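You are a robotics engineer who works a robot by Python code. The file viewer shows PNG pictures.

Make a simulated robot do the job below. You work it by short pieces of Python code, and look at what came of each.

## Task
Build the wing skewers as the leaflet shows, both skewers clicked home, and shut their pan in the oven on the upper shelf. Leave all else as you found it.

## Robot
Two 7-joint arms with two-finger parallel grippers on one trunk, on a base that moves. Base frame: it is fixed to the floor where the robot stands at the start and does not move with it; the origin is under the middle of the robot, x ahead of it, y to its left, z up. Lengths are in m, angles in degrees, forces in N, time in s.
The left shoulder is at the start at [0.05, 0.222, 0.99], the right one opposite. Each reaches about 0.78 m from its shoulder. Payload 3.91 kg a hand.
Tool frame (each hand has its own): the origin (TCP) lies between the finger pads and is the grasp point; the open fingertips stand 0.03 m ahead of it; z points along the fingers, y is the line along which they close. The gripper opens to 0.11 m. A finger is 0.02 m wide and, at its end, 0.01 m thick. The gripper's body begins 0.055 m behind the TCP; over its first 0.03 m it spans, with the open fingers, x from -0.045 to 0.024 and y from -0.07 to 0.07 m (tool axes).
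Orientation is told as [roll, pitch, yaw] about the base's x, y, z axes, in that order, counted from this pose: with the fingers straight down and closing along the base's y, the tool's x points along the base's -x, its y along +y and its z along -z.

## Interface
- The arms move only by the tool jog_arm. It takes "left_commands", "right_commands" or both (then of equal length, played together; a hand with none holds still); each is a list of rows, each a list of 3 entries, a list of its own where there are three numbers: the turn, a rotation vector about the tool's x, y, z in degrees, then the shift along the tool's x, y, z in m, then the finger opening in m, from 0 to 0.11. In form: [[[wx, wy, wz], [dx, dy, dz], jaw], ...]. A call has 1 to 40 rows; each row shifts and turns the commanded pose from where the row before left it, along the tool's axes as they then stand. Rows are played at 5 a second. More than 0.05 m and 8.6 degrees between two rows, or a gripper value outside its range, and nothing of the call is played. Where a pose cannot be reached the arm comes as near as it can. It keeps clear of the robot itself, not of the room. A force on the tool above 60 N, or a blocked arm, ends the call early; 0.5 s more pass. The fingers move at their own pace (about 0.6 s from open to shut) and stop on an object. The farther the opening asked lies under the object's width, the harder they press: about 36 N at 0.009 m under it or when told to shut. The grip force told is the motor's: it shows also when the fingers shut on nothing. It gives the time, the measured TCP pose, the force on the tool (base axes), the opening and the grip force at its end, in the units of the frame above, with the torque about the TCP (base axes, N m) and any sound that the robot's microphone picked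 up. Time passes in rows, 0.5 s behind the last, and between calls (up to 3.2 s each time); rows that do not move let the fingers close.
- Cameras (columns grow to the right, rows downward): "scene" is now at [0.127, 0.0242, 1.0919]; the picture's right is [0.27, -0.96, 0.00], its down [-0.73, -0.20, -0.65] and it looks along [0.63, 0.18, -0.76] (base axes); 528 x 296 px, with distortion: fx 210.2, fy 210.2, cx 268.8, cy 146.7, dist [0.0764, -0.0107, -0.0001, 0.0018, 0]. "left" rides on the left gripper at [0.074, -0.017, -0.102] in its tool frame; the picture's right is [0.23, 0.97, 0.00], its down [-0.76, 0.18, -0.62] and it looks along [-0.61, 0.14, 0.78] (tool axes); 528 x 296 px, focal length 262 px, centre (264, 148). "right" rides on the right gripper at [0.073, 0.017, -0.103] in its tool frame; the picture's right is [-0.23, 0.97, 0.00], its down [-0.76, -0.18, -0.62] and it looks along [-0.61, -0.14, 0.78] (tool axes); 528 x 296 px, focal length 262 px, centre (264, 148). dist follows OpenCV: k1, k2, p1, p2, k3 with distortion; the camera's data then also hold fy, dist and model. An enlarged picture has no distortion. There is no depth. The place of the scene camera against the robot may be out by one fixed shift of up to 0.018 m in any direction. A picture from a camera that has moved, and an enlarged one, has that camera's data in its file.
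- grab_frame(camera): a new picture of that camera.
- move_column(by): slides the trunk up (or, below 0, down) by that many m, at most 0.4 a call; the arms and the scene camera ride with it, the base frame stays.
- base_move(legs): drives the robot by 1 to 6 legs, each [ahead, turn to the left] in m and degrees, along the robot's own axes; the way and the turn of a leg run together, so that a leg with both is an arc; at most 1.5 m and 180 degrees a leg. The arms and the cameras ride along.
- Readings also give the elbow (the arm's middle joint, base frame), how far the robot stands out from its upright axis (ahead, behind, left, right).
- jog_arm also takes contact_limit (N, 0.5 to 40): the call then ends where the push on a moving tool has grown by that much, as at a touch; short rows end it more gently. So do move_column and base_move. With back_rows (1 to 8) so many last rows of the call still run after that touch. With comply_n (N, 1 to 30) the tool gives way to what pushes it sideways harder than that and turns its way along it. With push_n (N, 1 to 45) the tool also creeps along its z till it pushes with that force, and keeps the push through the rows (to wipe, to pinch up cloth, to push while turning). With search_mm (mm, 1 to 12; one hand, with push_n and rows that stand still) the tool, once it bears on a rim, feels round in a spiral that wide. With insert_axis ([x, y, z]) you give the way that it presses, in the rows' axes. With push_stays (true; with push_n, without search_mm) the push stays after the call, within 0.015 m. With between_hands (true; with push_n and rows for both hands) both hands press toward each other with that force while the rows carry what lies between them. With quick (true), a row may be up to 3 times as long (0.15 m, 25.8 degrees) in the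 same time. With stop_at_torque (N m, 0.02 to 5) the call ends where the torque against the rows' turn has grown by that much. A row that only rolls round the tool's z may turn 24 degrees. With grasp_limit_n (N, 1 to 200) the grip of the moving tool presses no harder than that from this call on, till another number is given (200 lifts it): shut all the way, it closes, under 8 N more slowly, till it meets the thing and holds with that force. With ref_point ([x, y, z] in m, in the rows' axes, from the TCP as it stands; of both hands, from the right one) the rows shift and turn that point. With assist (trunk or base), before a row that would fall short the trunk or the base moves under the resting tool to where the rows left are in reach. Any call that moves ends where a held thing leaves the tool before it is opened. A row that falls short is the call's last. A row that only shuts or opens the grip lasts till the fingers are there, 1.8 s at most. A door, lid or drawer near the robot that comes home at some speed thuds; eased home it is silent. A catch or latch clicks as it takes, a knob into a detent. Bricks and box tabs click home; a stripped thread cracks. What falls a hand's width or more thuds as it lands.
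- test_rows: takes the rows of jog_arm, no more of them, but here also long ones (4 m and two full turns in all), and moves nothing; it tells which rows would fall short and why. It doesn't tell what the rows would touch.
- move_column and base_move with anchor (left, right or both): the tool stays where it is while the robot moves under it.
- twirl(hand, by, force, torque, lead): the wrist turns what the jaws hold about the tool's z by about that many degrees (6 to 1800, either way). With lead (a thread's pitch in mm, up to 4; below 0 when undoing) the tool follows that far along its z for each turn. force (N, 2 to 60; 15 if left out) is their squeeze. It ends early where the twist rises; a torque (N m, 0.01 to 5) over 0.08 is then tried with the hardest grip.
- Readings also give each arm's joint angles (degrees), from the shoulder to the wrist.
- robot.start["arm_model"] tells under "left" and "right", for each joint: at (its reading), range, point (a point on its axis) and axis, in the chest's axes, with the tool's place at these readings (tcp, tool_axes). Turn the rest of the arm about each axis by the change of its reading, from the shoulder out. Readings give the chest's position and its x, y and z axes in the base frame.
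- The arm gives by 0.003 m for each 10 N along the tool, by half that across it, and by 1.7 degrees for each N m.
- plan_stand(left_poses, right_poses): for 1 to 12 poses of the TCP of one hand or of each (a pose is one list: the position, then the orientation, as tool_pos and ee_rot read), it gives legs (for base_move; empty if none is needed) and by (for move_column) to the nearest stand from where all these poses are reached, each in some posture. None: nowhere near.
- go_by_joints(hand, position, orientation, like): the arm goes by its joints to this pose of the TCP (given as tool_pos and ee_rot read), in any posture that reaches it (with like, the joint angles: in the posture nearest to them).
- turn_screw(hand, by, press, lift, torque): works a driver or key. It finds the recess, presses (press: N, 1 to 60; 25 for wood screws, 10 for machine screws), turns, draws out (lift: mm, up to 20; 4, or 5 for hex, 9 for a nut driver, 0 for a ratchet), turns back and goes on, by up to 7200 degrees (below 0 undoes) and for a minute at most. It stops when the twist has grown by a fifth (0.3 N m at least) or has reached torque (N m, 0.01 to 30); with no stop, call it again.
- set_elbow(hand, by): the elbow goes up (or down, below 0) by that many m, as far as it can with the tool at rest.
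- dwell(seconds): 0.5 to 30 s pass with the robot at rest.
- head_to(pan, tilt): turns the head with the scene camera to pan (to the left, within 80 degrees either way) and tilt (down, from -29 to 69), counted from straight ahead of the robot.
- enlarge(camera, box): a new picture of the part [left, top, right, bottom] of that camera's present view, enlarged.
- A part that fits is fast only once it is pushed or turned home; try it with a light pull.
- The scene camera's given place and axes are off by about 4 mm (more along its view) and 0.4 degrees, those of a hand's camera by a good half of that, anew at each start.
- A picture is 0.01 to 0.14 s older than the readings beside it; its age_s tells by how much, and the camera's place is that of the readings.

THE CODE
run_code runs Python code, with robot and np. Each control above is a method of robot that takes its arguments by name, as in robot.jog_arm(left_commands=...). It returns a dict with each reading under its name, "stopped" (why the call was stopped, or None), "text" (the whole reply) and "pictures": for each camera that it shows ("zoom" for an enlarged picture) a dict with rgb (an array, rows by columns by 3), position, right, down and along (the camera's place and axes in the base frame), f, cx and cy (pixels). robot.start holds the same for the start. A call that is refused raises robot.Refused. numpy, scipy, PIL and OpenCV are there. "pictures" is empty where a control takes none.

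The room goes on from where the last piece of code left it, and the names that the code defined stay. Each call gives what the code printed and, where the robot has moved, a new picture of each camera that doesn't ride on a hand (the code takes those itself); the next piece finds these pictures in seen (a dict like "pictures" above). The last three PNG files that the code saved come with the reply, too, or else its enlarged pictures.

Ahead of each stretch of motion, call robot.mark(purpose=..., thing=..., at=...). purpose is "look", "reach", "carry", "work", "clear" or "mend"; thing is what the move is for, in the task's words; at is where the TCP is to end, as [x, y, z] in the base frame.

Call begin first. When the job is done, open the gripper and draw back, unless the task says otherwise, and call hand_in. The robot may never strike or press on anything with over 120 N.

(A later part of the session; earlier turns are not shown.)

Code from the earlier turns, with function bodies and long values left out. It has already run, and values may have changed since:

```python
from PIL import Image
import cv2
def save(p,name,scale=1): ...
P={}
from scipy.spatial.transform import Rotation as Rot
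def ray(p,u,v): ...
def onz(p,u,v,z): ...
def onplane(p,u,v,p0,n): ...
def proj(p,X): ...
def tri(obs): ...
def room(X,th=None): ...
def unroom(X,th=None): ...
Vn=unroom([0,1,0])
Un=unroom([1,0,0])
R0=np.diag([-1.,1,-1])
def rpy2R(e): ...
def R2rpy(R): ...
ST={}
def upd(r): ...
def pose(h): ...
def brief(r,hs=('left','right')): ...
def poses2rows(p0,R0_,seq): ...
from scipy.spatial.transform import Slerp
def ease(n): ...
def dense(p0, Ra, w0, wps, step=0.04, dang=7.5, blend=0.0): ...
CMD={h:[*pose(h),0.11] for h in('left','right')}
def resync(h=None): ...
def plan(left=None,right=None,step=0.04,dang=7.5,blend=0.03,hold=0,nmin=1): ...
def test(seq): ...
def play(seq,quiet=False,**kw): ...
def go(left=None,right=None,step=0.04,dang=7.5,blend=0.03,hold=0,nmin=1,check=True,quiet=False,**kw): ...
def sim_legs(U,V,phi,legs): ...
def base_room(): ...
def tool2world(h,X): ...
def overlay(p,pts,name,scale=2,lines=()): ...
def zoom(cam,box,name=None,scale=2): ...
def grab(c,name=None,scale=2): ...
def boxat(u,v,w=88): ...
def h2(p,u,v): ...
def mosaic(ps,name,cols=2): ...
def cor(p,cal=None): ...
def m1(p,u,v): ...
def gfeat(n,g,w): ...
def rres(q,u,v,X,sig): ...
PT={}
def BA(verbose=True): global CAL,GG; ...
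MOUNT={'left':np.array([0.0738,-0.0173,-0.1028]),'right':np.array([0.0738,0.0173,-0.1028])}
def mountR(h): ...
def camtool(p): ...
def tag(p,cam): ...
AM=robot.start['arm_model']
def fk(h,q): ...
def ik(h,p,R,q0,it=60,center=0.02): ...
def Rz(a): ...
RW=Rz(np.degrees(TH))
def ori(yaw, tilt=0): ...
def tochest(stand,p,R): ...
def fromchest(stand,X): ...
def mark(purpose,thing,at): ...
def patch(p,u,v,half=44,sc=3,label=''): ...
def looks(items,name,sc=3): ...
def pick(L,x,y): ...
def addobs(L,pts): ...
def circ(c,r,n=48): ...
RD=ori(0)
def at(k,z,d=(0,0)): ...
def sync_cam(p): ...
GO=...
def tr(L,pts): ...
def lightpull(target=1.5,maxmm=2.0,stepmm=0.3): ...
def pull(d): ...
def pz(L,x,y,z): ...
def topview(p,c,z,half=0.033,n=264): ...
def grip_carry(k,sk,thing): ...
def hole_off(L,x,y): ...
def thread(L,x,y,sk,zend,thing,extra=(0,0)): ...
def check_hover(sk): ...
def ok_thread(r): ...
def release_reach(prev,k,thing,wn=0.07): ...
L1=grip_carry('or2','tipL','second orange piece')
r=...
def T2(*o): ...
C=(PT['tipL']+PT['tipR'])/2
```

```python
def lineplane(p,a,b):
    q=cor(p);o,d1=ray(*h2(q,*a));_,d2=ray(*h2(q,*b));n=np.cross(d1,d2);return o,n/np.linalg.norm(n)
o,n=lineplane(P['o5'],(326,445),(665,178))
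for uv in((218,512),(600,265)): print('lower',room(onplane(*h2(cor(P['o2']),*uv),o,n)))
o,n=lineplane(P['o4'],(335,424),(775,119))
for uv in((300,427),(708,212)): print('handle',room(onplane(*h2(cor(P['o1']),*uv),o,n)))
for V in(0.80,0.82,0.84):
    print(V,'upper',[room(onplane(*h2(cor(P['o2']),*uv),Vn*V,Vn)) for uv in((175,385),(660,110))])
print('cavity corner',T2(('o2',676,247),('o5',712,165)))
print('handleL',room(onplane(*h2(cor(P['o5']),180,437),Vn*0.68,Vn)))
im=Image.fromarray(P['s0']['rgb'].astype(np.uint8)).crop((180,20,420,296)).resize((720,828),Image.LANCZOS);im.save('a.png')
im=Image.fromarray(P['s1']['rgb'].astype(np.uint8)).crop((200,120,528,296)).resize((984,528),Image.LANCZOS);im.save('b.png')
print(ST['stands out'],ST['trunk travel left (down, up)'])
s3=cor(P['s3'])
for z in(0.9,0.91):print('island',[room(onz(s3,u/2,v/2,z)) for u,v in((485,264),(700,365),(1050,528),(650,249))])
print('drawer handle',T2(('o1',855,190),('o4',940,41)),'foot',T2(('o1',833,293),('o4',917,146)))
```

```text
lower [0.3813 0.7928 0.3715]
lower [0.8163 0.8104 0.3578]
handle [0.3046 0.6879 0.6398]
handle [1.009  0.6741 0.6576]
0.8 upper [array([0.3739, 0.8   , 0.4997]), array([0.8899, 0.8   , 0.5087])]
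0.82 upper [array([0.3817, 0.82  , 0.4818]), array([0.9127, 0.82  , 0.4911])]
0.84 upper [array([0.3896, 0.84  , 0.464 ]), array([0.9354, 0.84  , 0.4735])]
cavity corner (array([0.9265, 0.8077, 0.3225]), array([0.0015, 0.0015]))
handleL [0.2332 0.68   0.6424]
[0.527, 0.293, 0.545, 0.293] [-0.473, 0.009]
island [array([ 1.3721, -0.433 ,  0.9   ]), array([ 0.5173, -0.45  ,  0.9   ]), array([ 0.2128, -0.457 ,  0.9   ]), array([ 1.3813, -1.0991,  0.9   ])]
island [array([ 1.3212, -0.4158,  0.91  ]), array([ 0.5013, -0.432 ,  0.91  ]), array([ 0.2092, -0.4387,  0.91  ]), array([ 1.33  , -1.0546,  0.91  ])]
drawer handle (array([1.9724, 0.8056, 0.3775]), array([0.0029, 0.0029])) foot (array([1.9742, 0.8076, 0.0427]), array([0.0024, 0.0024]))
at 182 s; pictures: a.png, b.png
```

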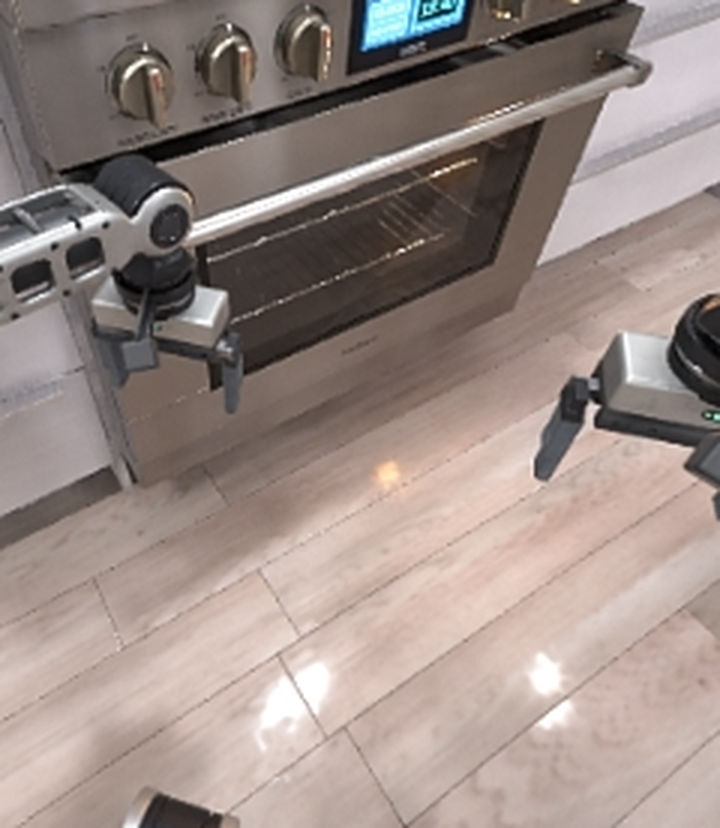

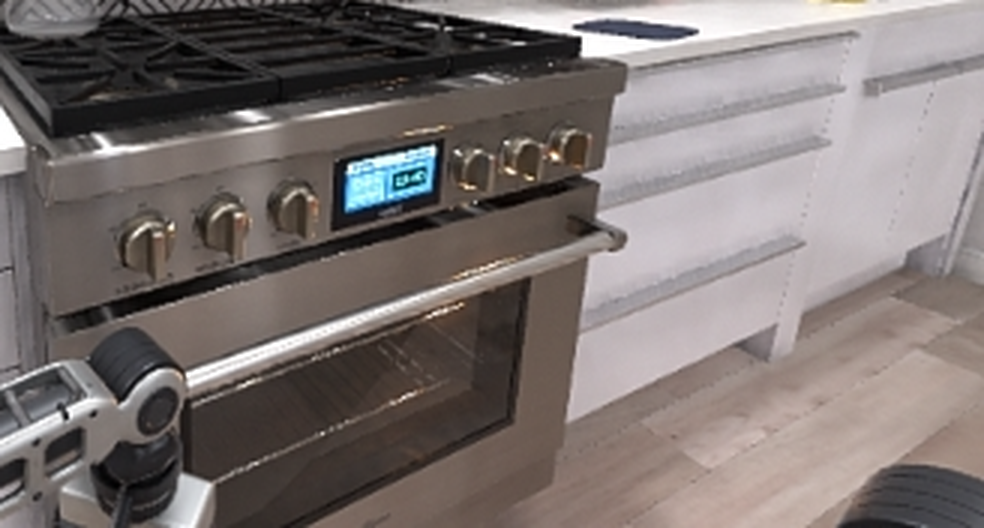

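```python
def track(h,q,poses,W=None):
    q=np.array(q,float);rg=np.array(AM[h]['range']);out=[]
    for p,R in poses:
        for k in range(25):
            t,Q,pts,axs=fk(h,q);e=np.r_[p-t,0.3*cv2.Rodrigues(R@Q.T)[0].ravel()]
            if np.linalg.norm(e)<2e-4:break
            J=np.vstack([np.cross(axs,t-pts).T,0.3*axs.T])
            for _ in range(2):
                dq=J.T@np.linalg.solve(J@J.T+2e-4*np.eye(6),e)
                bad=((q>=rg[:,1]-0.5)&(dq>0))|((q<=rg[:,0]+0.5)&(dq<0))
                if not bad.any():break
                J=J*(~bad)
            dq*=min(1,0.2/max(np.abs(dq).max(),1e-9));q=np.clip(q+np.degrees(dq),rg[:,0],rg[:,1])
        out.append((q.copy(),np.linalg.norm(e),pts))
    return out
def lerp(a,b,n=10):
    sl=Slerp([0,1],Rot.from_matrix([a[1],b[1]]));return [(np.array(a[0])*(1-t)+np.array(b[0])*t,sl([t]).as_matrix()[0]) for t in np.arange(1,n+1)/n]
o=track('right',AM['right']['at'],lerp(([0.454,-0.162,-0.29],R0),([0.39,-0.28,-0.18],R0)));print(o[-1][0].round(1),'obs 65.2, 63.0, -58.3, 116.4, -95.9, 103.1, -130.4')
o=track('left',AM['left']['at'],lerp(([0.509,0.23,-0.368],R0),([0.39,0.27,-0.18],R0)));print(o[-1][0].round(1),'obs 64.0, 60.9, -56.3, 116.3, 83.3, -104.8, 50.9')
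S0=(*base_room(),1.2307)
a=tochest(S0,at('tipL',1.04),RD);b=tochest(S0,at('cr2',0.89),RD)
o=track('right',[83.4, -8.8, -80.3, 57.2, -101.3, 95.3, -103.0],lerp(a,b,20));print(o[-1][0].round(1),'obs 60.3, 63.9, -77.9, 85.5, -101.8, 74.1, -146.1')
Cr=room(C)
def handle_line(s,rb=0.1215,hw=0.0255,z=0.870): return [unroom([Cr[0]+a,Cr[1]+s*b,z]) for a,b in((-hw,0.092),(-hw,rb),(hw,rb),(hw,0.092))]
P['r9h']=zoom('right',[50,45,150,130])
ims=[]
for pp in(P['pan1'],P['r9h'],P['r1'],P['sk0']):
    overlay(cor(pp),[],'t.png',scale=2,lines=[handle_line(1),handle_line(-1)]);ims.append(np.array(Image.open('t.png')))
Image.fromarray(np.vstack([np.hstack([ims[0][100:450,600:1056],ims[1][150:500,250:706]]),np.hstack([ims[2][0:350,600:1056],ims[3][100:450,0:456]])])).save('a.png')
def camcorners(h,a=0.021,b=0.021,d0=0.0,d1=0.023):
    M=mountR(h);return np.array([MOUNT[h]+M@[sa*a,sb*b,-dd] for dd in(d0,d1) for sa,sb in((-1,-1),(1,-1),(1,1),(-1,1))])
pp=GO[-1][2][0];t,R=pp['tools']['right'];cc=t+camcorners('right')@R.T
overlay(cor(pp),[],'b.png',lines=[cc[[0,1,2,3,0]],cc[[4,5,6,7,4]]])
P['w9']=zoom('scene',[80,0,330,150],'c.png')
```

```text
[  65.1   62.9  -58.   115.8  -96.1  103.2 -130.9] obs 65.2, 63.0, -58.3, 116.4, -95.9, 103.1, -130.4
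[  54.4   56.7  -44.1  116.2   78.9 -111.1   49.8] obs 64.0, 60.9, -56.3, 116.3, 83.3, -104.8, 50.9
[  63.4   63.8  -82.    84.9 -100.3   73.2 -146. ] obs 60.3, 63.9, -77.9, 85.5, -101.8, 74.1, -146.1
at 182 s; pictures: a.png, b.png, c.png
```

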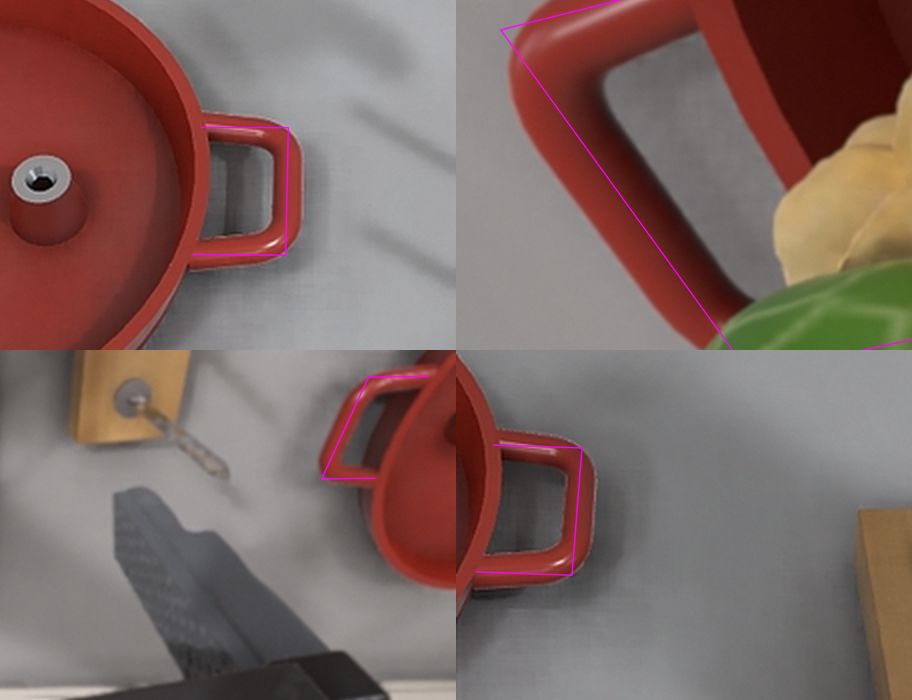

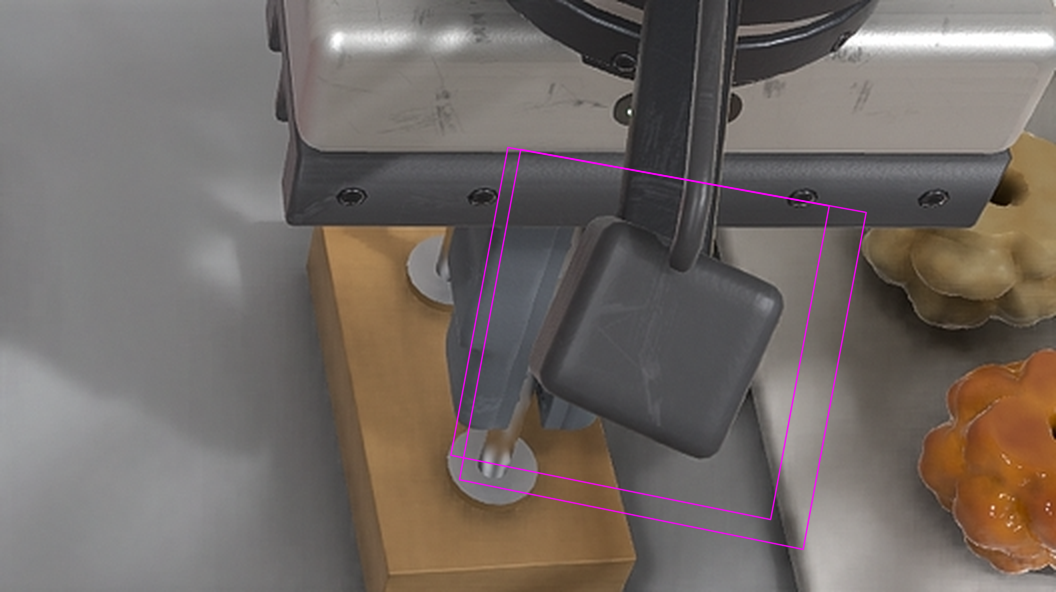

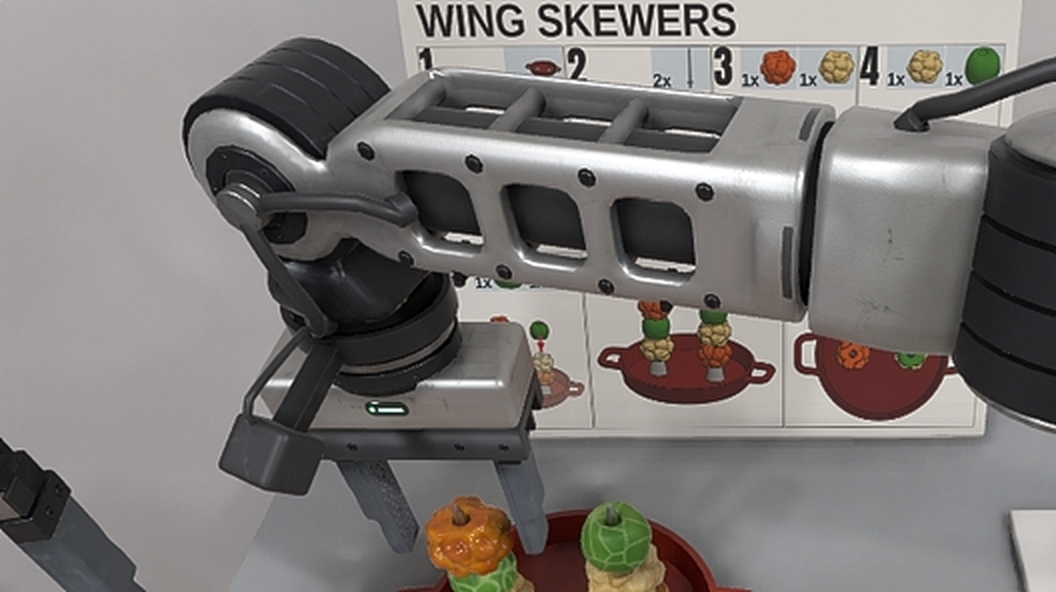

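```python
print('block foot',T2(('sk0',443,569),('pl1',104,524)),T2(('sk0',618,564),('pl1',257,517)))
for k,uv in(('blkFL',(443,569)),('blkFR',(618,564))): print(room(onplane(*h2(cor(P['sk0']),*uv),PT[k],Un)))
def Rx(a): return Rot.from_euler('x',a,degrees=True).as_matrix()
def Ry(a): return Rot.from_euler('y',a,degrees=True).as_matrix()
TILT=58;ROLL=10
def Rpan(psi,roll=None,tilt=None): return RW@Rz(psi)@Rx(ROLL if roll is None else roll)@R0@Ry(-(TILT if tilt is None else tilt))
GOFF=np.array([-0.012,-0.1092,0.034])   # TCP from the middle of the pan's underside, pan axes
def pan_pose(c,psi,**k): return unroom(np.array(c)+Rz(psi)@GOFF),Rpan(psi,**k)
HG=np.array([0.76,0.21]);HB=np.array([0.68,0.652])
def door_pt(vz,phi):
    a=np.radians(phi);d=np.array(vz)-HG;return HG+[d[0]*np.cos(a)-d[1]*np.sin(a),d[0]*np.sin(a)+d[1]*np.cos(a)]
def door_pose(phi,eta,gam,Ug,flip=1):
    v,z=door_pt(HB,phi);e=np.radians(eta);g=np.radians(gam);d=np.array([0,np.sin(e),-np.cos(e)]);u=np.array([-1.,0,0])
    zt=np.cos(g)*d+np.sin(g)*u;xt=flip*(np.cos(g)*u-np.sin(g)*d);return unroom([Ug,v,z]),RW@np.stack([xt,np.cross(zt,xt),zt],1)
BOX={'cab':([1.09,0.785,0],[3,1.5,0.905]),'knobs':([0.25,0.685,0.755],[1.03,0.8,0.835]),'panel':([0.18,0.715,0.72],[1.10,1.4,0.92]),'grate':([0.18,0.77,0.9],[1.09,1.4,0.96]),
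'sideR':([0.93,0.785,0],[1.09,1.4,0.72]),'roof':([0.18,0.785,0.67],[1.09,1.4,0.72]),'island':([-1,-1.2,0],[1.38,-0.43,0.91])}
def bd(X,lo,hi): 
    d=np.maximum(np.array(lo)-X,X-np.array(hi));return np.linalg.norm(np.maximum(d,0),axis=-1)+np.minimum(d.max(-1),0)
def spheres(h,q,stand):
    t,R,pts,axs=fk(h,q);S=[]
    for f in np.linspace(0,1,5):S.append((pts[1]*(1-f)+pts[3]*f,0.062))
    for f in np.linspace(0.2,1,5):S.append((pts[3]*(1-f)+pts[5]*f,0.052-0.014*f))
    S.append((t-R[:,2]*0.13,0.038))
    for y in(-0.035,0,0.035):S.append((t-R[:,2]*0.08+R[:,1]*y,0.033))
    S.append((t+R@MOUNT[h],0.02));S.append((t,0.015))
    return fromchest(stand,np.array([s[0] for s in S])),np.array([s[1] for s in S])
def pan_spheres(q,stand):
    t,R,_,_=fk('right',q);Rp=R@(RW.T@Rpan(0)).T;c=t-Rp@GOFF
    L=[([0.085*np.cos(a),0.085*np.sin(a),0.015],0.015) for a in np.linspace(0,6.28,13)]+[([0,s*0.042,0.112],0.025) for s in(-1,1)]+[([a,0.122,0.024],0.006) for a in(-.025,.025)]
    return fromchest(stand,np.array([c+Rp@l[0] for l in L])),np.array([l[1] for l in L])
def clear_room(X,r,phi=None):
    o={k:(bd(X,*b)-r).min() for k,b in BOX.items()}
    if phi is not None:
        Y=np.array([[x[0],*door_pt(x[1:],-phi)] for x in X]);o['door']=(bd(Y,[0.188,0.738,0.205],[1.085,0.785,0.712])-r).min()
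    k=min(o,key=o.get);return k,round(float(o[k]),3)
def gap(A,B): return round(float((np.linalg.norm(A[0][:,None]-B[0][None],axis=-1)-A[1][:,None]-B[1][None]).min()),3)
def simulate(qL,qR,stand,steps,phi=0,n=8):
    q={'left':np.array(qL,float),'right':np.array(qR,float)}
    for nm,st2,tl,trr,phi2 in steps:
        st2=stand if st2 is None else st2;phi2=phi if phi2 is None else phi2
        sts=[tuple(np.array(stand)*(1-t)+np.array(st2)*t) for t in np.arange(1,n+1)/n];res={}
        for h,tg in(('left',tl),('right',trr)):
            t,R,_,_=fk(h,q[h])
            if tg is None: res[h]=[(q[h],0,None)]*n;continue
            w0=(unroom(fromchest(stand,t)),RW@Rz(stand[2])@R)
            if isinstance(tg,str): W=[w0]*n
            elif callable(tg): W=[tg(t) for t in np.arange(1,n+1)/n]
            else: W=lerp(w0,tg,n)
            res[h]=track(h,q[h],[tochest(s,*w) for s,w in zip(sts,W)])
        cl={'L':[],'R':[],'pan':[]};g=[];gp=[]
        for i in range(n):
            ph=phi+(phi2-phi)*(i+1)/n;A=spheres('left',res['left'][i][0],sts[i]);B=spheres('right',res['right'][i][0],sts[i]);Pn=pan_spheres(res['right'][i][0],sts[i])
            cl['L'].append(clear_room(*A,ph));cl['R'].append(clear_room(*B,ph));cl['pan'].append(clear_room(*Pn,ph));g.append(gap(A,B));gp.append(gap(A,Pn))
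        for h in q:q[h]=res[h][-1][0]
        stand=st2;phi=phi2
        print(nm,{k:min(v,key=lambda a:a[1]) for k,v in cl.items()},'arms',min(g),'pan-L',min(gp))
        for h,tg in(('left',tl),('right',trr)):
            if tg is not None:print('    ',h,q[h].round(0),'err',round(max(r[1] for r in res[h]),3),'elb',fromchest(stand,fk(h,q[h])[2][3]).round(2))
    return q,stand
Cp=np.array([Cr[0],Cr[1],0.847])
q,st=simulate(ST['left_joint angles'],ST['right_joint angles'],S0,[
('up',None,None,(at('tipL',1.05),RD),None),
('pre',None,None,pan_pose(Cp+[-0.05,0,0.06],0),None),
('grasp',None,None,pan_pose(Cp,0),None),
('lift',None,None,pan_pose(Cp+[0,0,0.16],0),None)])
qT=q
```

```text
block foot (array([ 2.5006, -0.4917,  0.8473]), array([0.0003, 0.0003])) (array([ 2.5001, -0.5403,  0.8537]), array([0., 0.]))
[ 2.4995 -0.4917  0.8491]
[ 2.5029 -0.5412  0.8496]
up {'L': ('cab', 0.691), 'R': ('island', 0.851), 'pan': ('cab', 0.785)} arms 0.059 pan-L 0.015
     right [  86.   -9.  -80.   57.  -99.   96. -103.] err 0.0 elb [ 2.51 -0.51  1.21]
pre {'L': ('cab', 0.691), 'R': ('island', 0.851), 'pan': ('cab', 0.806)} arms 0.072 pan-L 0.023
     right [  80.   10. -124.  120. -164.  104.  -37.] err 0.0 elb [ 2.53 -0.6   1.17]
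grasp {'L': ('cab', 0.691), 'R': ('island', 0.851), 'pan': ('cab', 0.93)} arms 0.22 pan-L 0.127
     right [  82.    6. -135.  106. -164.   89.  -30.] err 0.0 elb [ 2.52 -0.58  1.17]
lift {'L': ('cab', 0.691), 'R': ('island', 0.851), 'pan': ('cab', 0.93)} arms 0.184 pan-L 0.103
     right [ 103.   14. -121.  125. -146.   93.  -40.] err 0.0 elb [ 2.53 -0.62  1.28]
at 182 s; pictures: none, as the robot has not moved
```

```python
rng=np.random.default_rng(0)
def sols(h,stand,pose_,n=40):
    rg=np.array(AM[h]['range']);out=[];tg=tochest(stand,*pose_)
    for i in range(n):
        q,e,pts=ik(h,*tg,rng.uniform(rg[:,0]*0.8,rg[:,1]*0.8),it=50,center=0.0)
        if e<1e-3 and not any(np.abs(q-o).max()<12 for o in out): out.append(q)
    return sorted(out,key=lambda q:(q[5]>0,fk(h,q)[2][3][2]))
def show(h,stand,pose_,phi=None,fam=None,n=50):
    for q in sols(h,stand,pose_,n):
        if fam is None or np.sign(q[5])==fam: print('   ',q.round(0),'elb',fromchest(stand,fk(h,q)[2][3]).round(2),clear_room(*spheres(h,q,stand),phi))
Cp[2]=0.848
print('table');show('right',S0,pan_pose(Cp,0))
for SO in[(1.39,0.33,180,0.76),(1.39,0.33,180,0.85)]:
    print('oven',SO);show('right',SO,pan_pose([0.745,0.925,0.51],80),65)
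SO=(1.39,0.33,180,0.76)
print('door 65');show('left',SO,door_pose(65,80,20,0.96),65,-1)
print('door 65 flipped');show('left',SO,door_pose(65,80,10,0.96,-1),65,-1)
print('door 0');show('left',(1.39,0.33,135,1.1),door_pose(0,55,20,0.96),0,-1)
print('door 0 flipped');show('left',(1.39,0.33,135,1.1),door_pose(0,55,10,0.96,-1),0,-1)
```

```text
table
    [ -3.  -0. -38. 106. -44. -62.  61.] elb [ 2.23 -0.62  0.93] ('island', 0.79)
    [  8.  11. -52. 106. -38. -72.  75.] elb [ 2.3  -0.66  0.94] ('island', 0.841)
    [-15. -21. -21. 106. -49. -43.  40.] elb [ 2.16 -0.53  0.96] ('island', 0.718)
    [ 45.  23. -93. 106. -14. -89. 109.] elb [ 2.45 -0.68  1.03] ('island', 0.851)
    [  57.   21. -106.  106.   -6.  -92.  121.] elb [ 2.48 -0.67  1.07] ('island', 0.851)
    [  68.   16. -119.  106.    3.  -92.  132.] elb [ 2.51 -0.64  1.11] ('island', 0.851)
    [  13.   14.  -57.  106.  145.   76. -100.] elb [ 2.32 -0.67  0.95] ('island', 0.849)
    [ -14.  -19.  -22.  106.  131.   45. -138.] elb [ 2.16 -0.54  0.96] ('island', 0.722)
    [ 34.  22. -81. 106. 159.  86. -80.] elb [ 2.41 -0.69  1.  ] ('island', 0.851)
    [  84.    4. -137.  106. -162.   88.  -27.] elb [ 2.52 -0.58  1.18] ('island', 0.851)
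oven (1.39, 0.33, 180, 0.76)
    [ 50.  23.  -3.  52. -40. -90.  87.] elb [1.12 0.67 0.6 ] ('sideR', 0.017)
    [ 53.   8.  28.  52. -71. -77.  78.] elb [1.09 0.6  0.6 ] ('sideR', 0.017)
    [ 57.   3.  41.  52. -83. -71.  76.] elb [1.08 0.58 0.61] ('sideR', 0.017)
    [ 52.  32. -23.  52. -21. -94.  94.] elb [1.13 0.7  0.62] ('sideR', 0.017)
    [  64.   -3.   61.   52. -104.  -61.   77.] elb [1.07 0.56 0.64] ('sideR', 0.017)
    [  79.   -6.   94.   52. -141.  -48.   87.] elb [1.05 0.54 0.7 ] ('sideR', 0.017)
    [  95.   39. -134.   52.   63.  -81.  129.] elb [1.1  0.73 0.77] ('panel', -0.064)
    [ 53.  33. -26.  52. 162.  95. -84.] elb [1.13 0.71 0.62] ('cab', 0.016)
    [  64.   -3.   60.   52.   77.   62. -103.] elb [1.07 0.56 0.64] ('sideR', 0.017)
    [  71.   -5.   76.   52.   59.   54. -100.] elb [1.06 0.54 0.67] ('sideR', 0.017)
    [  68.   44.  -71.   52. -162.   95.  -67.] elb [1.13 0.74 0.68] ('cab', -0.021)
    [ 78.  -6.  92.  52.  41.  49. -94.] elb [1.05 0.54 0.7 ] ('sideR', 0.017)
    [  76.   45.  -89.   52. -149.   92.  -62.] elb [1.12 0.75 0.71] ('panel', -0.038)
    [  84.   44. -106.   52. -138.   89.  -57.] elb [1.11 0.75 0.73] ('panel', -0.047)
    [  93.   41. -127.   52. -123.   83.  -52.] elb [1.1  0.73 0.76] ('panel', -0.065)
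    [ 94.   0. 130.  52. -12.  44. -70.] elb [1.04 0.57 0.77] ('panel', 0.012)
    [  99.   36. -145.   52. -109.   77.  -49.] elb [1.09 0.72 0.78] ('panel', -0.065)
    [ 99.   5. 145.  52. -34.  47. -60.] elb [1.05 0.59 0.79] ('knobs', -0.002)
oven (1.39, 0.33, 180, 0.85)
    [ 50.  17.   9.  35. -55. -76.  97.] elb [1.11 0.64 0.68] ('sideR', 0.017)
    [ 52.  10.  31.  35. -76. -69.  94.] elb [1.1  0.61 0.68] ('sideR', 0.017)
    [ 50.  24. -17.  35. -30. -81. 103.] elb [1.12 0.67 0.69] ('panel', -0.005)
    [ 55.   6.  47.  35. -92. -64.  93.] elb [1.09 0.6  0.69] ('sideR', 0.017)
    [ 52.  28. -32.  35. -17. -83. 107.] elb [1.12 0.68 0.7 ] ('panel', -0.021)
    [  59.    3.   62.   35. -108.  -59.   94.] elb [1.08 0.59 0.71] ('sideR', 0.017)
    [ 61.  35. -68.  35.  13. -83. 117.] elb [1.11 0.71 0.73] ('panel', -0.046)
    [  73.    2.  108.   35. -162.  -49.  107.] elb [1.06 0.58 0.76] ('panel', 0.009)
    [  77.   33. -122.   35.   56.  -75.  129.] elb [1.09 0.7  0.78] ('panel', -0.049)
    [ 50.  13.  19.  35. 116.  73. -85.] elb [1.11 0.63 0.68] ('sideR', 0.017)
    [ 55.   6.  46.  35.  88.  64. -87.] elb [1.09 0.6  0.69] ('sideR', 0.017)
    [ 52.  28. -31.  35. 162.  83. -73.] elb [1.12 0.68 0.7 ] ('panel', -0.02)
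    [ 60.   3.  64.  35.  69.  58. -85.] elb [1.08 0.59 0.71] ('sideR', 0.017)
    [  63.   35.  -74.   35. -162.   83.  -61.] elb [1.11 0.71 0.74] ('panel', -0.048)
    [ 70.   1.  99.  35.  29.  50. -77.] elb [1.06 0.58 0.75] ('panel', 0.013)
    [  71.   35. -100.   35. -142.   80.  -55.] elb [1.1  0.71 0.76] ('panel', -0.055)
    [ 77.   4. 122.  35.   0.  48. -67.] elb [1.05 0.59 0.77] ('panel', 0.003)
    [  79.   32. -131.   35. -117.   73.  -50.] elb [1.09 0.7  0.79] ('panel', -0.044)
    [ 81.   7. 138.  35. -21.  49. -60.] elb [1.05 0.6  0.79] ('knobs', -0.007)
    [  82.   29. -144.   35. -106.   70.  -48.] elb [1.08 0.69 0.8 ] ('knobs', -0.048)
door 65
    [  6.   2. -12.  65.  94. -58. 160.] elb [1.29 0.1  0.47] ('door', 0.016)
    [  9.  10. -26.  65. 109. -49. 158.] elb [1.27 0.06 0.47] ('door', 0.016)
    [ 15.  18. -43.  65. 129. -40. 151.] elb [1.25 0.03 0.49] ('door', 0.016)
    [ 26.  25. -66.  65. 162. -33. 134.] elb [ 1.21 -0.    0.51] ('door', 0.016)
    [  38.   27.  -90.   65. -162.  -33.  113.] elb [ 1.17 -0.01  0.54] ('door', 0.016)
    [  60.   18. -136.   65. -107.  -50.   88.] elb [1.1  0.03 0.61] ('door', 0.016)
door 65 flipped
    [ 13.  -2.  -5.  57.  85. -72. -20.] elb [1.26 0.12 0.47] ('door', 0.018)
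    [ 14.   6. -18.  57.  99. -65. -20.] elb [1.25 0.09 0.48] ('door', 0.018)
    [ 15. -15.  21.  57.  60. -86. -24.] elb [1.25 0.18 0.48] ('door', 0.018)
    [ 18.  13. -36.  57. 117. -56. -23.] elb [1.23 0.05 0.49] ('door', 0.018)
    [ 18. -21.  35.  57.  48. -92. -28.] elb [1.24 0.2  0.5 ] ('door', 0.018)
    [ 25.  20. -56.  57. 140. -48. -31.] elb [1.21 0.02 0.51] ('door', 0.018)
    [  47.   24. -103.   57. -162.  -44.  -59.] elb [1.14 0.   0.57] ('door', 0.018)
    [  58.   19. -128.   57. -132.  -51.  -73.] elb [1.1  0.03 0.6 ] ('door', 0.018)
    [  64.   13. -145.   57. -114.  -58.  -78.] elb [1.09 0.05 0.61] ('door', 0.018)
door 0
    [  12.   -4.  -17.   69.    8.  -25. -113.] elb [1.16 0.28 0.81] ('knobs', 0.023)
    [ 14.   1. -25.  69.   4. -24. -99.] elb [1.13 0.27 0.82] ('knobs', 0.023)
    [ 18.   8. -37.  69.  -3. -24. -80.] elb [1.1  0.26 0.82] ('knobs', 0.023)
    [  11.  -21.    9.   69.   17.  -29. -152.] elb [1.22 0.33 0.83] ('knobs', 0.023)
    [ 26.  15. -53.  69. -10. -25. -55.] elb [1.06 0.26 0.84] ('knobs', 0.023)
    [ 32.  19. -67.  69. -15. -27. -38.] elb [1.03 0.27 0.86] ('knobs', 0.023)
    [ 47.  22. -92.  69. -19. -31. -10.] elb [0.99 0.29 0.91] ('knobs', 0.023)
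    [  60.   18. -116.   69.  -19.  -36.   13.] elb [0.97 0.33 0.95] ('knobs', 0.023)
door 0 flipped
    [ 14. -11.  -0.  67.  30. -37.  31.] elb [1.17 0.31 0.82] ('knobs', 0.024)
    [ 19.   8. -31.  67.  32. -26.  65.] elb [1.09 0.26 0.83] ('knobs', 0.024)
    [ 15. -21.  16.  67.  26. -42.  16.] elb [1.2  0.35 0.84] ('knobs', 0.025)
    [ 24.  15. -45.  67.  27. -22.  84.] elb [1.06 0.26 0.84] ('knobs', 0.024)
    [ 29.  19. -55.  67.  22. -19.  99.] elb [1.04 0.26 0.85] ('knobs', 0.024)
    [ 43.  24. -83.  68.  -4. -17. 149.] elb [0.99 0.27 0.9 ] ('knobs', 0.024)
    [ 50.  24. -95.  67. -15. -18. 170.] elb [0.97 0.29 0.92] ('knobs', 0.024)
    [  74.   10. -145.   67.  -33.  -31. -125.] elb [0.97 0.38 1.  ] ('knobs', 0.024)
at 182 s; pictures: none, as the robot has not moved
```

```python
TB={'table':([2.41,-0.83,0],[3.03,-0.03,0.849]),'leaflet':([2.76,-0.56,0.84],[2.95,-0.15,1.12]),'pan':([2.49,-0.40,0.84],[2.685,-0.147,0.877]),'stacks':([2.56,-0.342,0.84],[2.615,-0.205,0.984]),'block':([2.498,-0.542,0.84],[2.595,-0.484,0.874]),'table2':([2.41,-1.9,0],[3.03,-0.84,0.89])}
def clear_tab(X,r):
    o={k:(bd(X,*b)-r).min() for k,b in TB.items()};k=min(o,key=o.get);return k,round(float(o[k]),3)
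def sph2(h,q,stand):
    X,r=spheres(h,q,stand);t,R,_,_=fk(h,q);F=fromchest(stand,np.array([t+R@[0,s*0.035,z] for s in(-1,1) for z in(0.02,-0.02)]));return np.vstack([X,F]),np.r_[r,[0.013]*4]
qL=np.array(ST['left_joint angles'])
for startp in([2.587,-0.232,1.05],[2.55,-0.40,1.06]):
  qa=track('right',ST['right_joint angles'],[tochest(S0,*w) for w in lerp((at('tipL',1.05),RD),(unroom(startp),RD))])[-1][0]
  for off in([-0.05,0,0.10],[-0.03,-0.08,0.14]):
    qb,e,_=ik('right',*tochest(S0,*pan_pose(Cp+off,0)),[25,18,-60,106,-30,-80,85],center=0)
    print(startp,off,qa.round(0),qb.round(0),e)
    for t in np.linspace(0,1,9):
        q=qa*(1-t)+qb*t;print('   ',fromchest(S0,fk('right',q)[0]).round(2),clear_tab(*sph2('right',q,S0)),gap(sph2('right',q,S0),sph2('left',qL,S0)))
```

```text
[2.587, -0.232, 1.05] [-0.05, 0, 0.1] [  86.   -9.  -80.   57.  -99.   96. -103.] [  21.   14.  -65.  125.  -31. -100.   75.] 1.7041322629714743e-08
    [ 2.59 -0.23  1.05] ('stacks', 0.033) 0.061
    [ 2.53 -0.16  1.03] ('stacks', 0.045) 0.01
    [ 2.48 -0.11  1.06] ('stacks', 0.102) -0.012
    [ 2.46 -0.09  1.11] ('stacks', 0.107) -0.026
    [ 2.49 -0.11  1.15] ('stacks', 0.099) -0.034
    [ 2.53 -0.15  1.16] ('stacks', 0.097) 0.026
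    [ 2.56 -0.22  1.12] ('stacks', 0.045) 0.08
    [ 2.57 -0.3   1.05] ('stacks', 0.047) 0.134
    [ 2.53 -0.38  0.98] ('stacks', 0.005) 0.198
[2.587, -0.232, 1.05] [-0.03, -0.08, 0.14] [  86.   -9.  -80.   57.  -99.   96. -103.] [  21.   29.  -55.  140.  -19. -101.   71.] 2.1238038697060123e-07
    [ 2.59 -0.23  1.05] ('stacks', 0.033) 0.061
    [ 2.53 -0.16  1.04] ('stacks', 0.047) 0.023
    [ 2.49 -0.12  1.08] ('stacks', 0.113) -0.005
    [ 2.48 -0.12  1.15] ('stacks', 0.12) -0.026
    [ 2.52 -0.15  1.19] ('stacks', 0.115) 0.024
    [ 2.56 -0.22  1.2 ] ('stacks', 0.119) 0.091
    [ 2.6  -0.3   1.16] ('stacks', 0.071) 0.147
    [ 2.59 -0.38  1.09] ('table', 0.082) 0.201
    [ 2.55 -0.46  1.02] ('stacks', 0.078) 0.264
[2.55, -0.4, 1.06] [-0.05, 0, 0.1] [ 82.  26. -77. 104. -95. 101. -91.] [  21.   14.  -65.  125.  -31. -100.   75.] 1.7041322629714743e-08
    [ 2.55 -0.4   1.06] ('stacks', 0.048) 0.2
    [ 2.48 -0.31  1.05] ('stacks', 0.078) 0.139
    [ 2.43 -0.25  1.08] ('stacks', 0.131) 0.069
    [ 2.41 -0.21  1.14] ('stacks', 0.142) 0.03
    [ 2.44 -0.21  1.19] ('stacks', 0.143) 0.027
    [ 2.5  -0.23  1.19] ('table', 0.117) 0.05
    [ 2.55 -0.27  1.15] ('stacks', 0.067) 0.094
    [ 2.56 -0.32  1.07] ('stacks', 0.063) 0.15
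    [ 2.53 -0.38  0.98] ('stacks', 0.005) 0.198
[2.55, -0.4, 1.06] [-0.03, -0.08, 0.14] [ 82.  26. -77. 104. -95. 101. -91.] [  21.   29.  -55.  140.  -19. -101.   71.] 2.1238038697060123e-07
    [ 2.55 -0.4   1.06] ('stacks', 0.048) 0.2
    [ 2.48 -0.32  1.06] ('stacks', 0.086) 0.143
    [ 2.43 -0.27  1.1 ] ('stacks', 0.148) 0.077
    [ 2.42 -0.24  1.17] ('stacks', 0.164) 0.061
    [ 2.45 -0.25  1.22] ('table', 0.156) 0.084
    [ 2.51 -0.28  1.23] ('table', 0.13) 0.12
    [ 2.57 -0.33  1.18] ('table', 0.107) 0.166
    [ 2.58 -0.39  1.11] ('table', 0.089) 0.217
    [ 2.55 -0.46  1.02] ('stacks', 0.078) 0.264
at 182 s; pictures: none, as the robot has not moved
```

```python
qg,e,_=ik('right',*tochest(S0,*pan_pose(Cp,0)),[8,11,-52,106,-38,-72,75],center=0)
def rel_pan(stand,x,y,z,psi): return pan_pose(fromchest(stand,[x,y,z]),stand[2]+psi)
def rel_pose(s_from,s_to,pose_):
    t,R=tochest(s_from,*pose_);return unroom(fromchest(s_to,t)),RW@Rz(s_to[2])@R
def back(pose_,d): return pose_[0]-pose_[1][:,2]*d,pose_[1]
def trial(h1,z1,h2_,z2,Vb,carry,gam,flip,Ug=0.96,psi=80,eta=(55,70,82),phis=(45,65)):
    S1=(1.39,Vb,h1,1.23);S2=(1.39,Vb,h1,z1);S3=(1.39,Vb,h2_,z1);S4=(1.39,Vb,h2_,z2)
    qc=track('right',qg,[tochest(S0,*w) for w in lerp(pan_pose(Cp,0),rel_pan(S0,*carry))])[-1][0];print('carry q',qc.round(0))
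    pre=back(door_pose(0,eta[0],gam,Ug,flip),0.09)
    return simulate(qL,qc,S1,[
    ('pre',None,rel_pose(S2,S1,pre),None,None),
    ('lower',S2,None,None,None),
    ('grip',None,door_pose(0,eta[0],gam,Ug,flip),None,None),
    ('open1',None,lambda t:door_pose(phis[0]*t,eta[0]+(eta[1]-eta[0])*t,gam,Ug,flip),None,phis[0]),
    ('turn',S3,'anchor',None,None),
    ('lower2',S4,'anchor',None,None),
    ('open2',None,lambda t:door_pose(phis[0]+(phis[1]-phis[0])*t,eta[1]+(eta[2]-eta[1])*t,gam,Ug,flip),None,phis[1]),
    ('front',None,None,pan_pose([0.745,0.64,0.515],psi+15),None),
    ('in',None,None,pan_pose([0.745,0.925,0.51],psi),None)])
print('---- A');trial(135,1.08,180,0.77,0.33,(0.60,-0.16,-0.03,-30),10,-1)
print('---- B');trial(168,0.98,168,0.77,0.36,(0.55,-0.20,0.05,-30),15,-1,eta=(65,72,82),phis=(35,65));
```

```text
---- A
carry q [  55.   13.  -17.  114.   -8. -114.   39.]
pre {'L': ('knobs', 0.065), 'R': ('cab', 0.115), 'pan': ('grate', 0.24)} arms 0.318 pan-L 0.3
     left [ 20.  35. -50.  99.  17. -33. 107.] err 0.0 elb [1.02 0.17 1.  ]
lower {'L': ('knobs', 0.063), 'R': ('cab', -0.012), 'pan': ('grate', 0.09)} arms 0.318 pan-L 0.322
grip {'L': ('knobs', 0.024), 'R': ('cab', -0.012), 'pan': ('grate', 0.09)} arms 0.318 pan-L 0.322
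     left [ 30.  21. -56.  72.  20. -23. 103.] err 0.0 elb [1.03 0.25 0.84]
open1 {'L': ('door', 0.032), 'R': ('cab', -0.012), 'pan': ('grate', 0.09)} arms 0.32 pan-L 0.362
     left [ 12.  18. -51.  11.   8.  61. 107.] err 0.0 elb [1.09 0.2  0.8 ]
turn {'L': ('door', 0.015), 'R': ('cab', -0.009), 'pan': ('grate', 0.09)} arms 0.315 pan-L 0.419
     left [ 30.  -3. -74.  15. -19.  47. 124.] err 0.066 elb [1.19 0.14 0.83]
lower2 {'L': ('door', 0.015), 'R': ('knobs', 0.034), 'pan': ('knobs', 0.095)} arms 0.191 pan-L 0.216
     left [  76.   35. -111.  111.  -13.   -4.  168.] err 0.0 elb [ 1.1  -0.05  0.7 ]
open2 {'L': ('door', 0.021), 'R': ('knobs', 0.071), 'pan': ('knobs', 0.095)} arms 0.237 pan-L 0.253
     left [ 33.  21. -74.  51. -15.  49. 135.] err 0.0 elb [1.18 0.02 0.53]
front {'L': ('door', 0.021), 'R': ('knobs', 0.073), 'pan': ('knobs', 0.073)} arms 0.273 pan-L 0.33
     right [  39.    7.  -23.   80.  -43. -112.   87.] err 0.0 elb [1.14 0.58 0.55]
in {'L': ('door', 0.021), 'R': ('sideR', 0.014), 'pan': ('roof', 0.02)} arms 0.295 pan-L 0.355
     right [ 50.  25.  -8.  51. -35. -90.  90.] err 0.0 elb [1.12 0.68 0.61]
---- B
carry q [  67.  -15.   10.  117.  -41. -115.   -5.]
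pre {'L': ('panel', 0.1), 'R': ('panel', 0.197), 'pan': ('grate', 0.32)} arms 0.07 pan-L 0.243
     left [ 34.   9. -62.  91.  32. -33.  85.] err 0.0 elb [1.12 0.16 0.99]
lower {'L': ('knobs', 0.069), 'R': ('panel', 0.081), 'pan': ('grate', 0.072)} arms 0.071 pan-L 0.255
grip {'L': ('knobs', 0.039), 'R': ('panel', 0.081), 'pan': ('grate', 0.072)} arms 0.074 pan-L 0.257
     left [ 41.  -6. -68.  61.  40. -20.  78.] err 0.0 elb [1.11 0.25 0.76]
open1 {'L': ('door', 0.043), 'R': ('panel', 0.081), 'pan': ('grate', 0.072)} arms 0.112 pan-L 0.29
     left [  46.   28. -105.   70.   54.   25.   86.] err 0.0 elb [1.08 0.07 0.79]
turn {'L': ('door', 0.043), 'R': ('panel', 0.081), 'pan': ('grate', 0.072)} arms 0.284 pan-L 0.463
     left [  46.   28. -105.   70.   54.   25.   86.] err 0.0 elb [1.08 0.07 0.79]
lower2 {'L': ('door', 0.043), 'R': ('panel', -0.047), 'pan': ('panel', -0.053)} arms 0.151 pan-L 0.286
     left [ 38.  43. -65. 112.  58. -18.  79.] err 0.0 elb [ 1.11 -0.    0.59]
open2 {'L': ('door', 0.02), 'R': ('panel', -0.047), 'pan': ('panel', -0.053)} arms 0.178 pan-L 0.317
     left [  49.   38. -118.   68.   53.   52.   95.] err 0.0 elb [1.09 0.02 0.6 ]
front {'L': ('door', 0.02), 'R': ('knobs', -0.038), 'pan': ('knobs', -0.053)} arms 0.272 pan-L 0.33
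     right [ 43. -23.  -8.  60. -70. -95.  85.] err 0.0 elb [1.17 0.51 0.58]
in {'L': ('door', 0.02), 'R': ('sideR', 0.014), 'pan': ('roof', 0.02)} arms 0.286 pan-L 0.355
     right [ 65.   1.   6.  25. -63. -80.  95.] err 0.0 elb [1.12 0.66 0.66]
at 182 s; pictures: none, as the robot has not moved
```

```python
print('---- B2');trial(175,0.95,175,0.77,0.32,(0.58,-0.10,-0.05,-10),0,-1,Ug=0.97,eta=(62,72,82),phis=(35,65))
print('---- B3');trial(175,0.92,175,0.77,0.34,(0.62,-0.08,-0.0,-10),8,-1,Ug=0.97,eta=(68,75,82),phis=(35,65));
```

```text
---- B2
carry q [  51.   17.  -18.  115.   11. -104.   36.]
pre {'L': ('panel', 0.112), 'R': ('panel', 0.102), 'pan': ('panel', 0.305)} arms 0.077 pan-L 0.084
     left [ 47.  -8. -61.  67.  71. -44.  52.] err 0.0 elb [1.11 0.18 1.04]
lower {'L': ('knobs', 0.069), 'R': ('panel', 0.013), 'pan': ('knobs', 0.14)} arms 0.077 pan-L 0.095
grip {'L': ('knobs', 0.041), 'R': ('panel', 0.013), 'pan': ('knobs', 0.14)} arms 0.04 pan-L 0.099
     left [ 61. -23. -90.  36. 119. -25.  28.] err 0.008 elb [1.1  0.26 0.82]
open1 {'L': ('door', 0.043), 'R': ('panel', 0.013), 'pan': ('knobs', 0.14)} arms 0.064 pan-L 0.137
     left [ 34.  13. -67.  59. 128. -38. -14.] err 0.0 elb [1.15 0.07 0.71]
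turn {'L': ('door', 0.043), 'R': ('panel', 0.013), 'pan': ('knobs', 0.14)} arms 0.28 pan-L 0.296
     left [ 34.  13. -67.  59. 128. -38. -14.] err 0.0 elb [1.15 0.07 0.71]
lower2 {'L': ('door', 0.043), 'R': ('panel', 0.013), 'pan': ('door', 0.084)} arms 0.168 pan-L 0.13
     left [ 58.  29. -83.  95. 119. -22.  28.] err 0.0 elb [ 1.08 -0.    0.63]
open2 {'L': ('door', 0.022), 'R': ('knobs', 0.057), 'pan': ('door', 0.104)} arms 0.199 pan-L 0.155
     left [ 26.  20. -55.  50. 140. -60. -33.] err 0.0 elb [1.18 0.03 0.52]
front {'L': ('door', 0.022), 'R': ('knobs', 0.06), 'pan': ('knobs', 0.084)} arms 0.277 pan-L 0.33
     right [  43.    5.  -29.   73.  -39. -110.   90.] err 0.0 elb [1.14 0.58 0.57]
in {'L': ('door', 0.022), 'R': ('sideR', 0.014), 'pan': ('roof', 0.02)} arms 0.298 pan-L 0.36
     right [ 58.  21. -17.  38. -33. -86.  94.] err 0.0 elb [1.12 0.67 0.64]
---- B3
carry q [  63.   10.  -18.  101.    8. -103.   33.]
pre {'L': ('panel', 0.125), 'R': ('grate', 0.141), 'pan': ('grate', 0.341)} arms 0.056 pan-L 0.156
     left [ 42.  -0. -63.  84.  55. -36.  69.] err 0.0 elb [1.12 0.16 1.02]
lower {'L': ('knobs', 0.073), 'R': ('panel', 0.016), 'pan': ('panel', 0.145)} arms 0.056 pan-L 0.181
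grip {'L': ('door', 0.043), 'R': ('panel', 0.016), 'pan': ('panel', 0.145)} arms 0.03 pan-L 0.182
     left [ 47. -17. -66.  54.  67. -27.  52.] err 0.0 elb [1.12 0.25 0.73]
open1 {'L': ('door', 0.043), 'R': ('panel', 0.016), 'pan': ('panel', 0.145)} arms 0.053 pan-L 0.208
     left [ 22.  16. -51.  74. 109. -35.  -3.] err 0.0 elb [1.2  0.07 0.65]
turn {'L': ('door', 0.043), 'R': ('panel', 0.016), 'pan': ('panel', 0.145)} arms 0.268 pan-L 0.334
     left [ 22.  16. -51.  74. 109. -35.  -3.] err 0.0 elb [1.2  0.07 0.65]
lower2 {'L': ('door', 0.043), 'R': ('panel', 0.016), 'pan': ('knobs', 0.114)} arms 0.188 pan-L 0.202
     left [ 37.  29. -61. 101.  88. -27.  44.] err 0.0 elb [1.14 0.01 0.56]
open2 {'L': ('door', 0.021), 'R': ('knobs', 0.038), 'pan': ('knobs', 0.114)} arms 0.213 pan-L 0.226
     left [ 15.  20. -38.  59. 128. -57. -29.] err 0.0 elb [1.22 0.04 0.5 ]
front {'L': ('door', 0.021), 'R': ('knobs', 0.05), 'pan': ('knobs', 0.075)} arms 0.277 pan-L 0.335
     right [  44.    2.  -30.   72.  -40. -111.   91.] err 0.0 elb [1.14 0.59 0.57]
in {'L': ('door', 0.021), 'R': ('sideR', 0.014), 'pan': ('roof', 0.021)} arms 0.298 pan-L 0.36
     right [ 56.  20. -17.  42. -33. -89.  94.] err 0.0 elb [1.12 0.68 0.63]
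at 182 s; pictures: none, as the robot has not moved
```

```python
ROLL=9;GOFF=np.array([-0.012,-0.1092,0.034]);Cp=np.array([Cr[0],Cr[1],0.848])
c=CMD['right'][0].copy();startp=unroom([2.56,-0.46,1.06])
mark("clear","second orange piece",startp)
r=go(right=[([c[0],c[1],1.055],RD,0.064),(startp,RD,0.049)],step=0.035,blend=0.025,grasp_limit_n=200)
qa=np.array(ST['right_joint angles']);S0=(*base_room(),ST['chest position'][2])
tg=pan_pose(Cp+[-0.03,-0.035,0.125],0)
qb,e,_=ik('right',*tochest(S0,*tg),[8,8,-45,125,-35,-90,62],center=0);print(qb.round(0),e,fromchest(S0,fk('right',qb)[2][3]))
for t in np.linspace(0,1,11):
    q=qa*(1-t)+qb*t;print('   ',fromchest(S0,fk('right',q)[0]).round(2),clear_tab(*sph2('right',q,S0)),gap(sph2('right',q,S0),sph2('left',qL,S0)))
q=track('right',qb,[tochest(S0,*w) for w in lerp(tg,pan_pose(Cp,0))])[-1][0];print(q.round(0),fromchest(S0,fk('right',q)[2][3]))
P['done1']=zoom('scene',[155,112,285,196],'a.png')
L1=looks([('scene','tipL'),('scene','tipR'),('left','tipL')],'b.png',sc=2)
```

```text
t 184.6 stopped: None base [1.2525, -1.7846, -31.4] chest z 1.2282
  right room [ 2.5601 -0.4596  1.0597] rpy [0.3, 0.0, -43.7] F [ 0.   0.3 -0.2] T [0.04, 0.0, -0.04] w 0.0495 g 0.0 q [83.6, 37.7, -78.1, 110.4, -91.9, 98.9, -95.7] elb [ 2.514 -0.741  1.205]
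  TEXT: ["right joints allow a turn about the tool's z of: [270.0, -70.0]"]
  err right [ 0.3  0.2 -0.3] mm [ 0.22 -0.21 -0.  ]
[  9.   9. -48. 132. -34. -93.  55.] 5.223077776564223e-11 [ 2.3    -0.6521  0.9379]
    [ 2.56 -0.46  1.06] ('stacks', 0.087) 0.26
    [ 2.51 -0.38  1.05] ('stacks', 0.063) 0.2
    [ 2.46 -0.31  1.07] ('stacks', 0.115) 0.124
    [ 2.42 -0.27  1.12] ('stacks', 0.15) 0.076
    [ 2.42 -0.24  1.17] ('table', 0.161) 0.065
    [ 2.45 -0.24  1.22] ('table', 0.13) 0.081
    [ 2.49 -0.26  1.23] ('table', 0.102) 0.106
    [ 2.54 -0.29  1.21] ('table', 0.077) 0.135
    [ 2.57 -0.33  1.16] ('table', 0.061) 0.166
    [ 2.58 -0.38  1.08] ('table', 0.062) 0.19
    [ 2.55 -0.42  1.01] ('stacks', 0.03) 0.222
[  7.   9. -50. 106. -39. -72.  72.] [ 2.2889 -0.6543  0.9358]
at 185 s; pictures: scene, a.png, b.png
```

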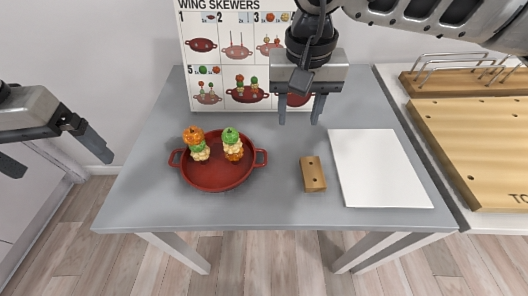

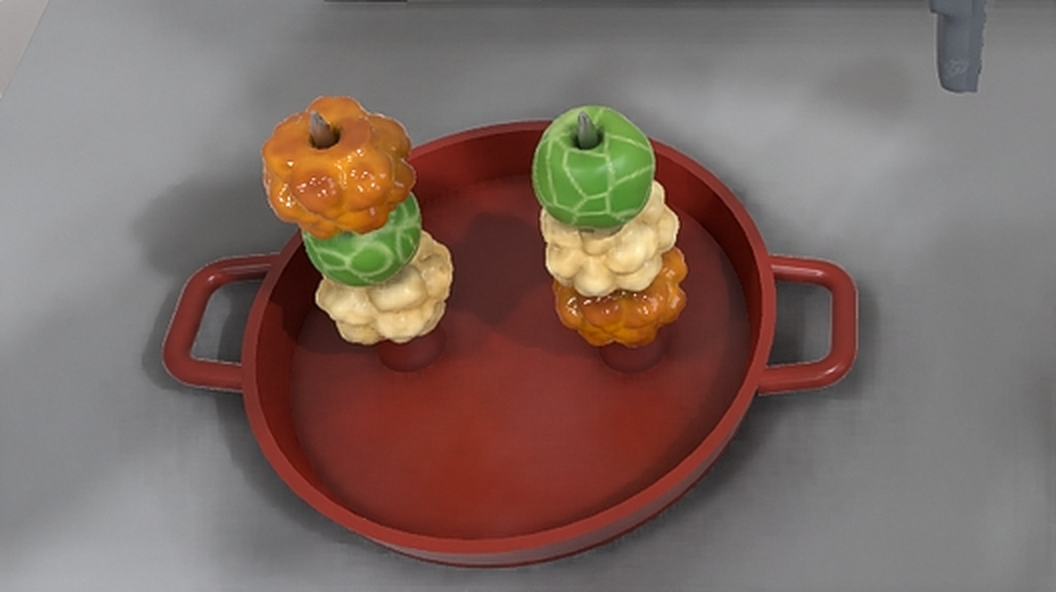

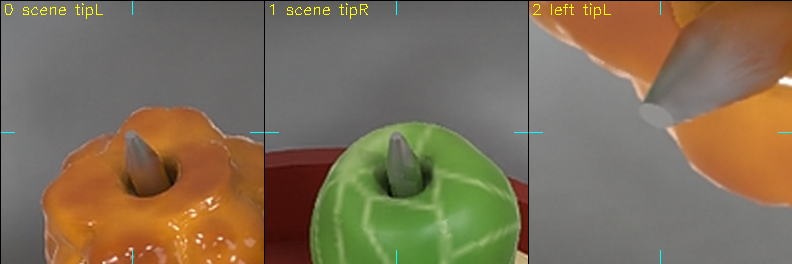

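```python
tg=pan_pose(Cp+[-0.015,-0.035,0.155],0)
qb,e,_=ik('right',*tochest(S0,*tg),[12,8,-42,130,-34,-97,55],center=0);print(qb.round(0),e)
cl=[(clear_tab(*sph2('right',qa*(1-t)+qb*t,S0))[1],gap(sph2('right',qa*(1-t)+qb*t,S0),sph2('left',qL,S0))) for t in np.linspace(0,1,21)];print(np.min(cl,0))
assert np.min(cl)>0.035
mark("reach","pan",pan_pose(Cp,0)[0])
r=upd(robot.go_by_joints(hand='right',position=[float(a) for a in tg[0]],orientation=[float(a) for a in R2rpy(tg[1])],like=[float(a) for a in qb]));brief(r)
CMD['right']=[tg[0].copy(),tg[1].copy(),0.049];print((pose('right')[0]-tg[0])*1000,Rot.from_matrix(pose('right')[1]@tg[1].T).as_rotvec(degrees=True))
grab('right','b.png');zoom('scene',[150,40,430,200],'a.png');
```

```text
[ 14.   7. -45. 132. -30. -97.  50.] 4.192178961660276e-11
[0.049 0.069]
t 189.8 stopped: None base [1.2525, -1.7846, -31.4] chest z 1.2301
  left room [ 2.4636 -0.0793  1.0505] rpy [-0.1, 0.0, -31.2] F [-1.   0.2 -0.4] T [0.01, -0.02, -0.01] w 0.1102 g 0.0 q [63.7, 60.9, -56.4, 116.3, 83.2, -104.5, 50.8] elb [2.231 0.077 1.173]
  right room [ 2.5605 -0.4174  1.0376] rpy [16.7, -57.1, -57.8] F [ 0.8  0.1 -0.1] T [0.0, -0.02, -0.03] w 0.0495 g 0.1 q [51.9, 27.5, -78.7, 132.4, -2.4, -109.9, 93.4] elb [ 2.474 -0.703  1.066]
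[0.1483 0.2548 0.6   ] [-0.1618 -0.1403  0.0048]
at 190 s; pictures: scene, b.png, a.png
```

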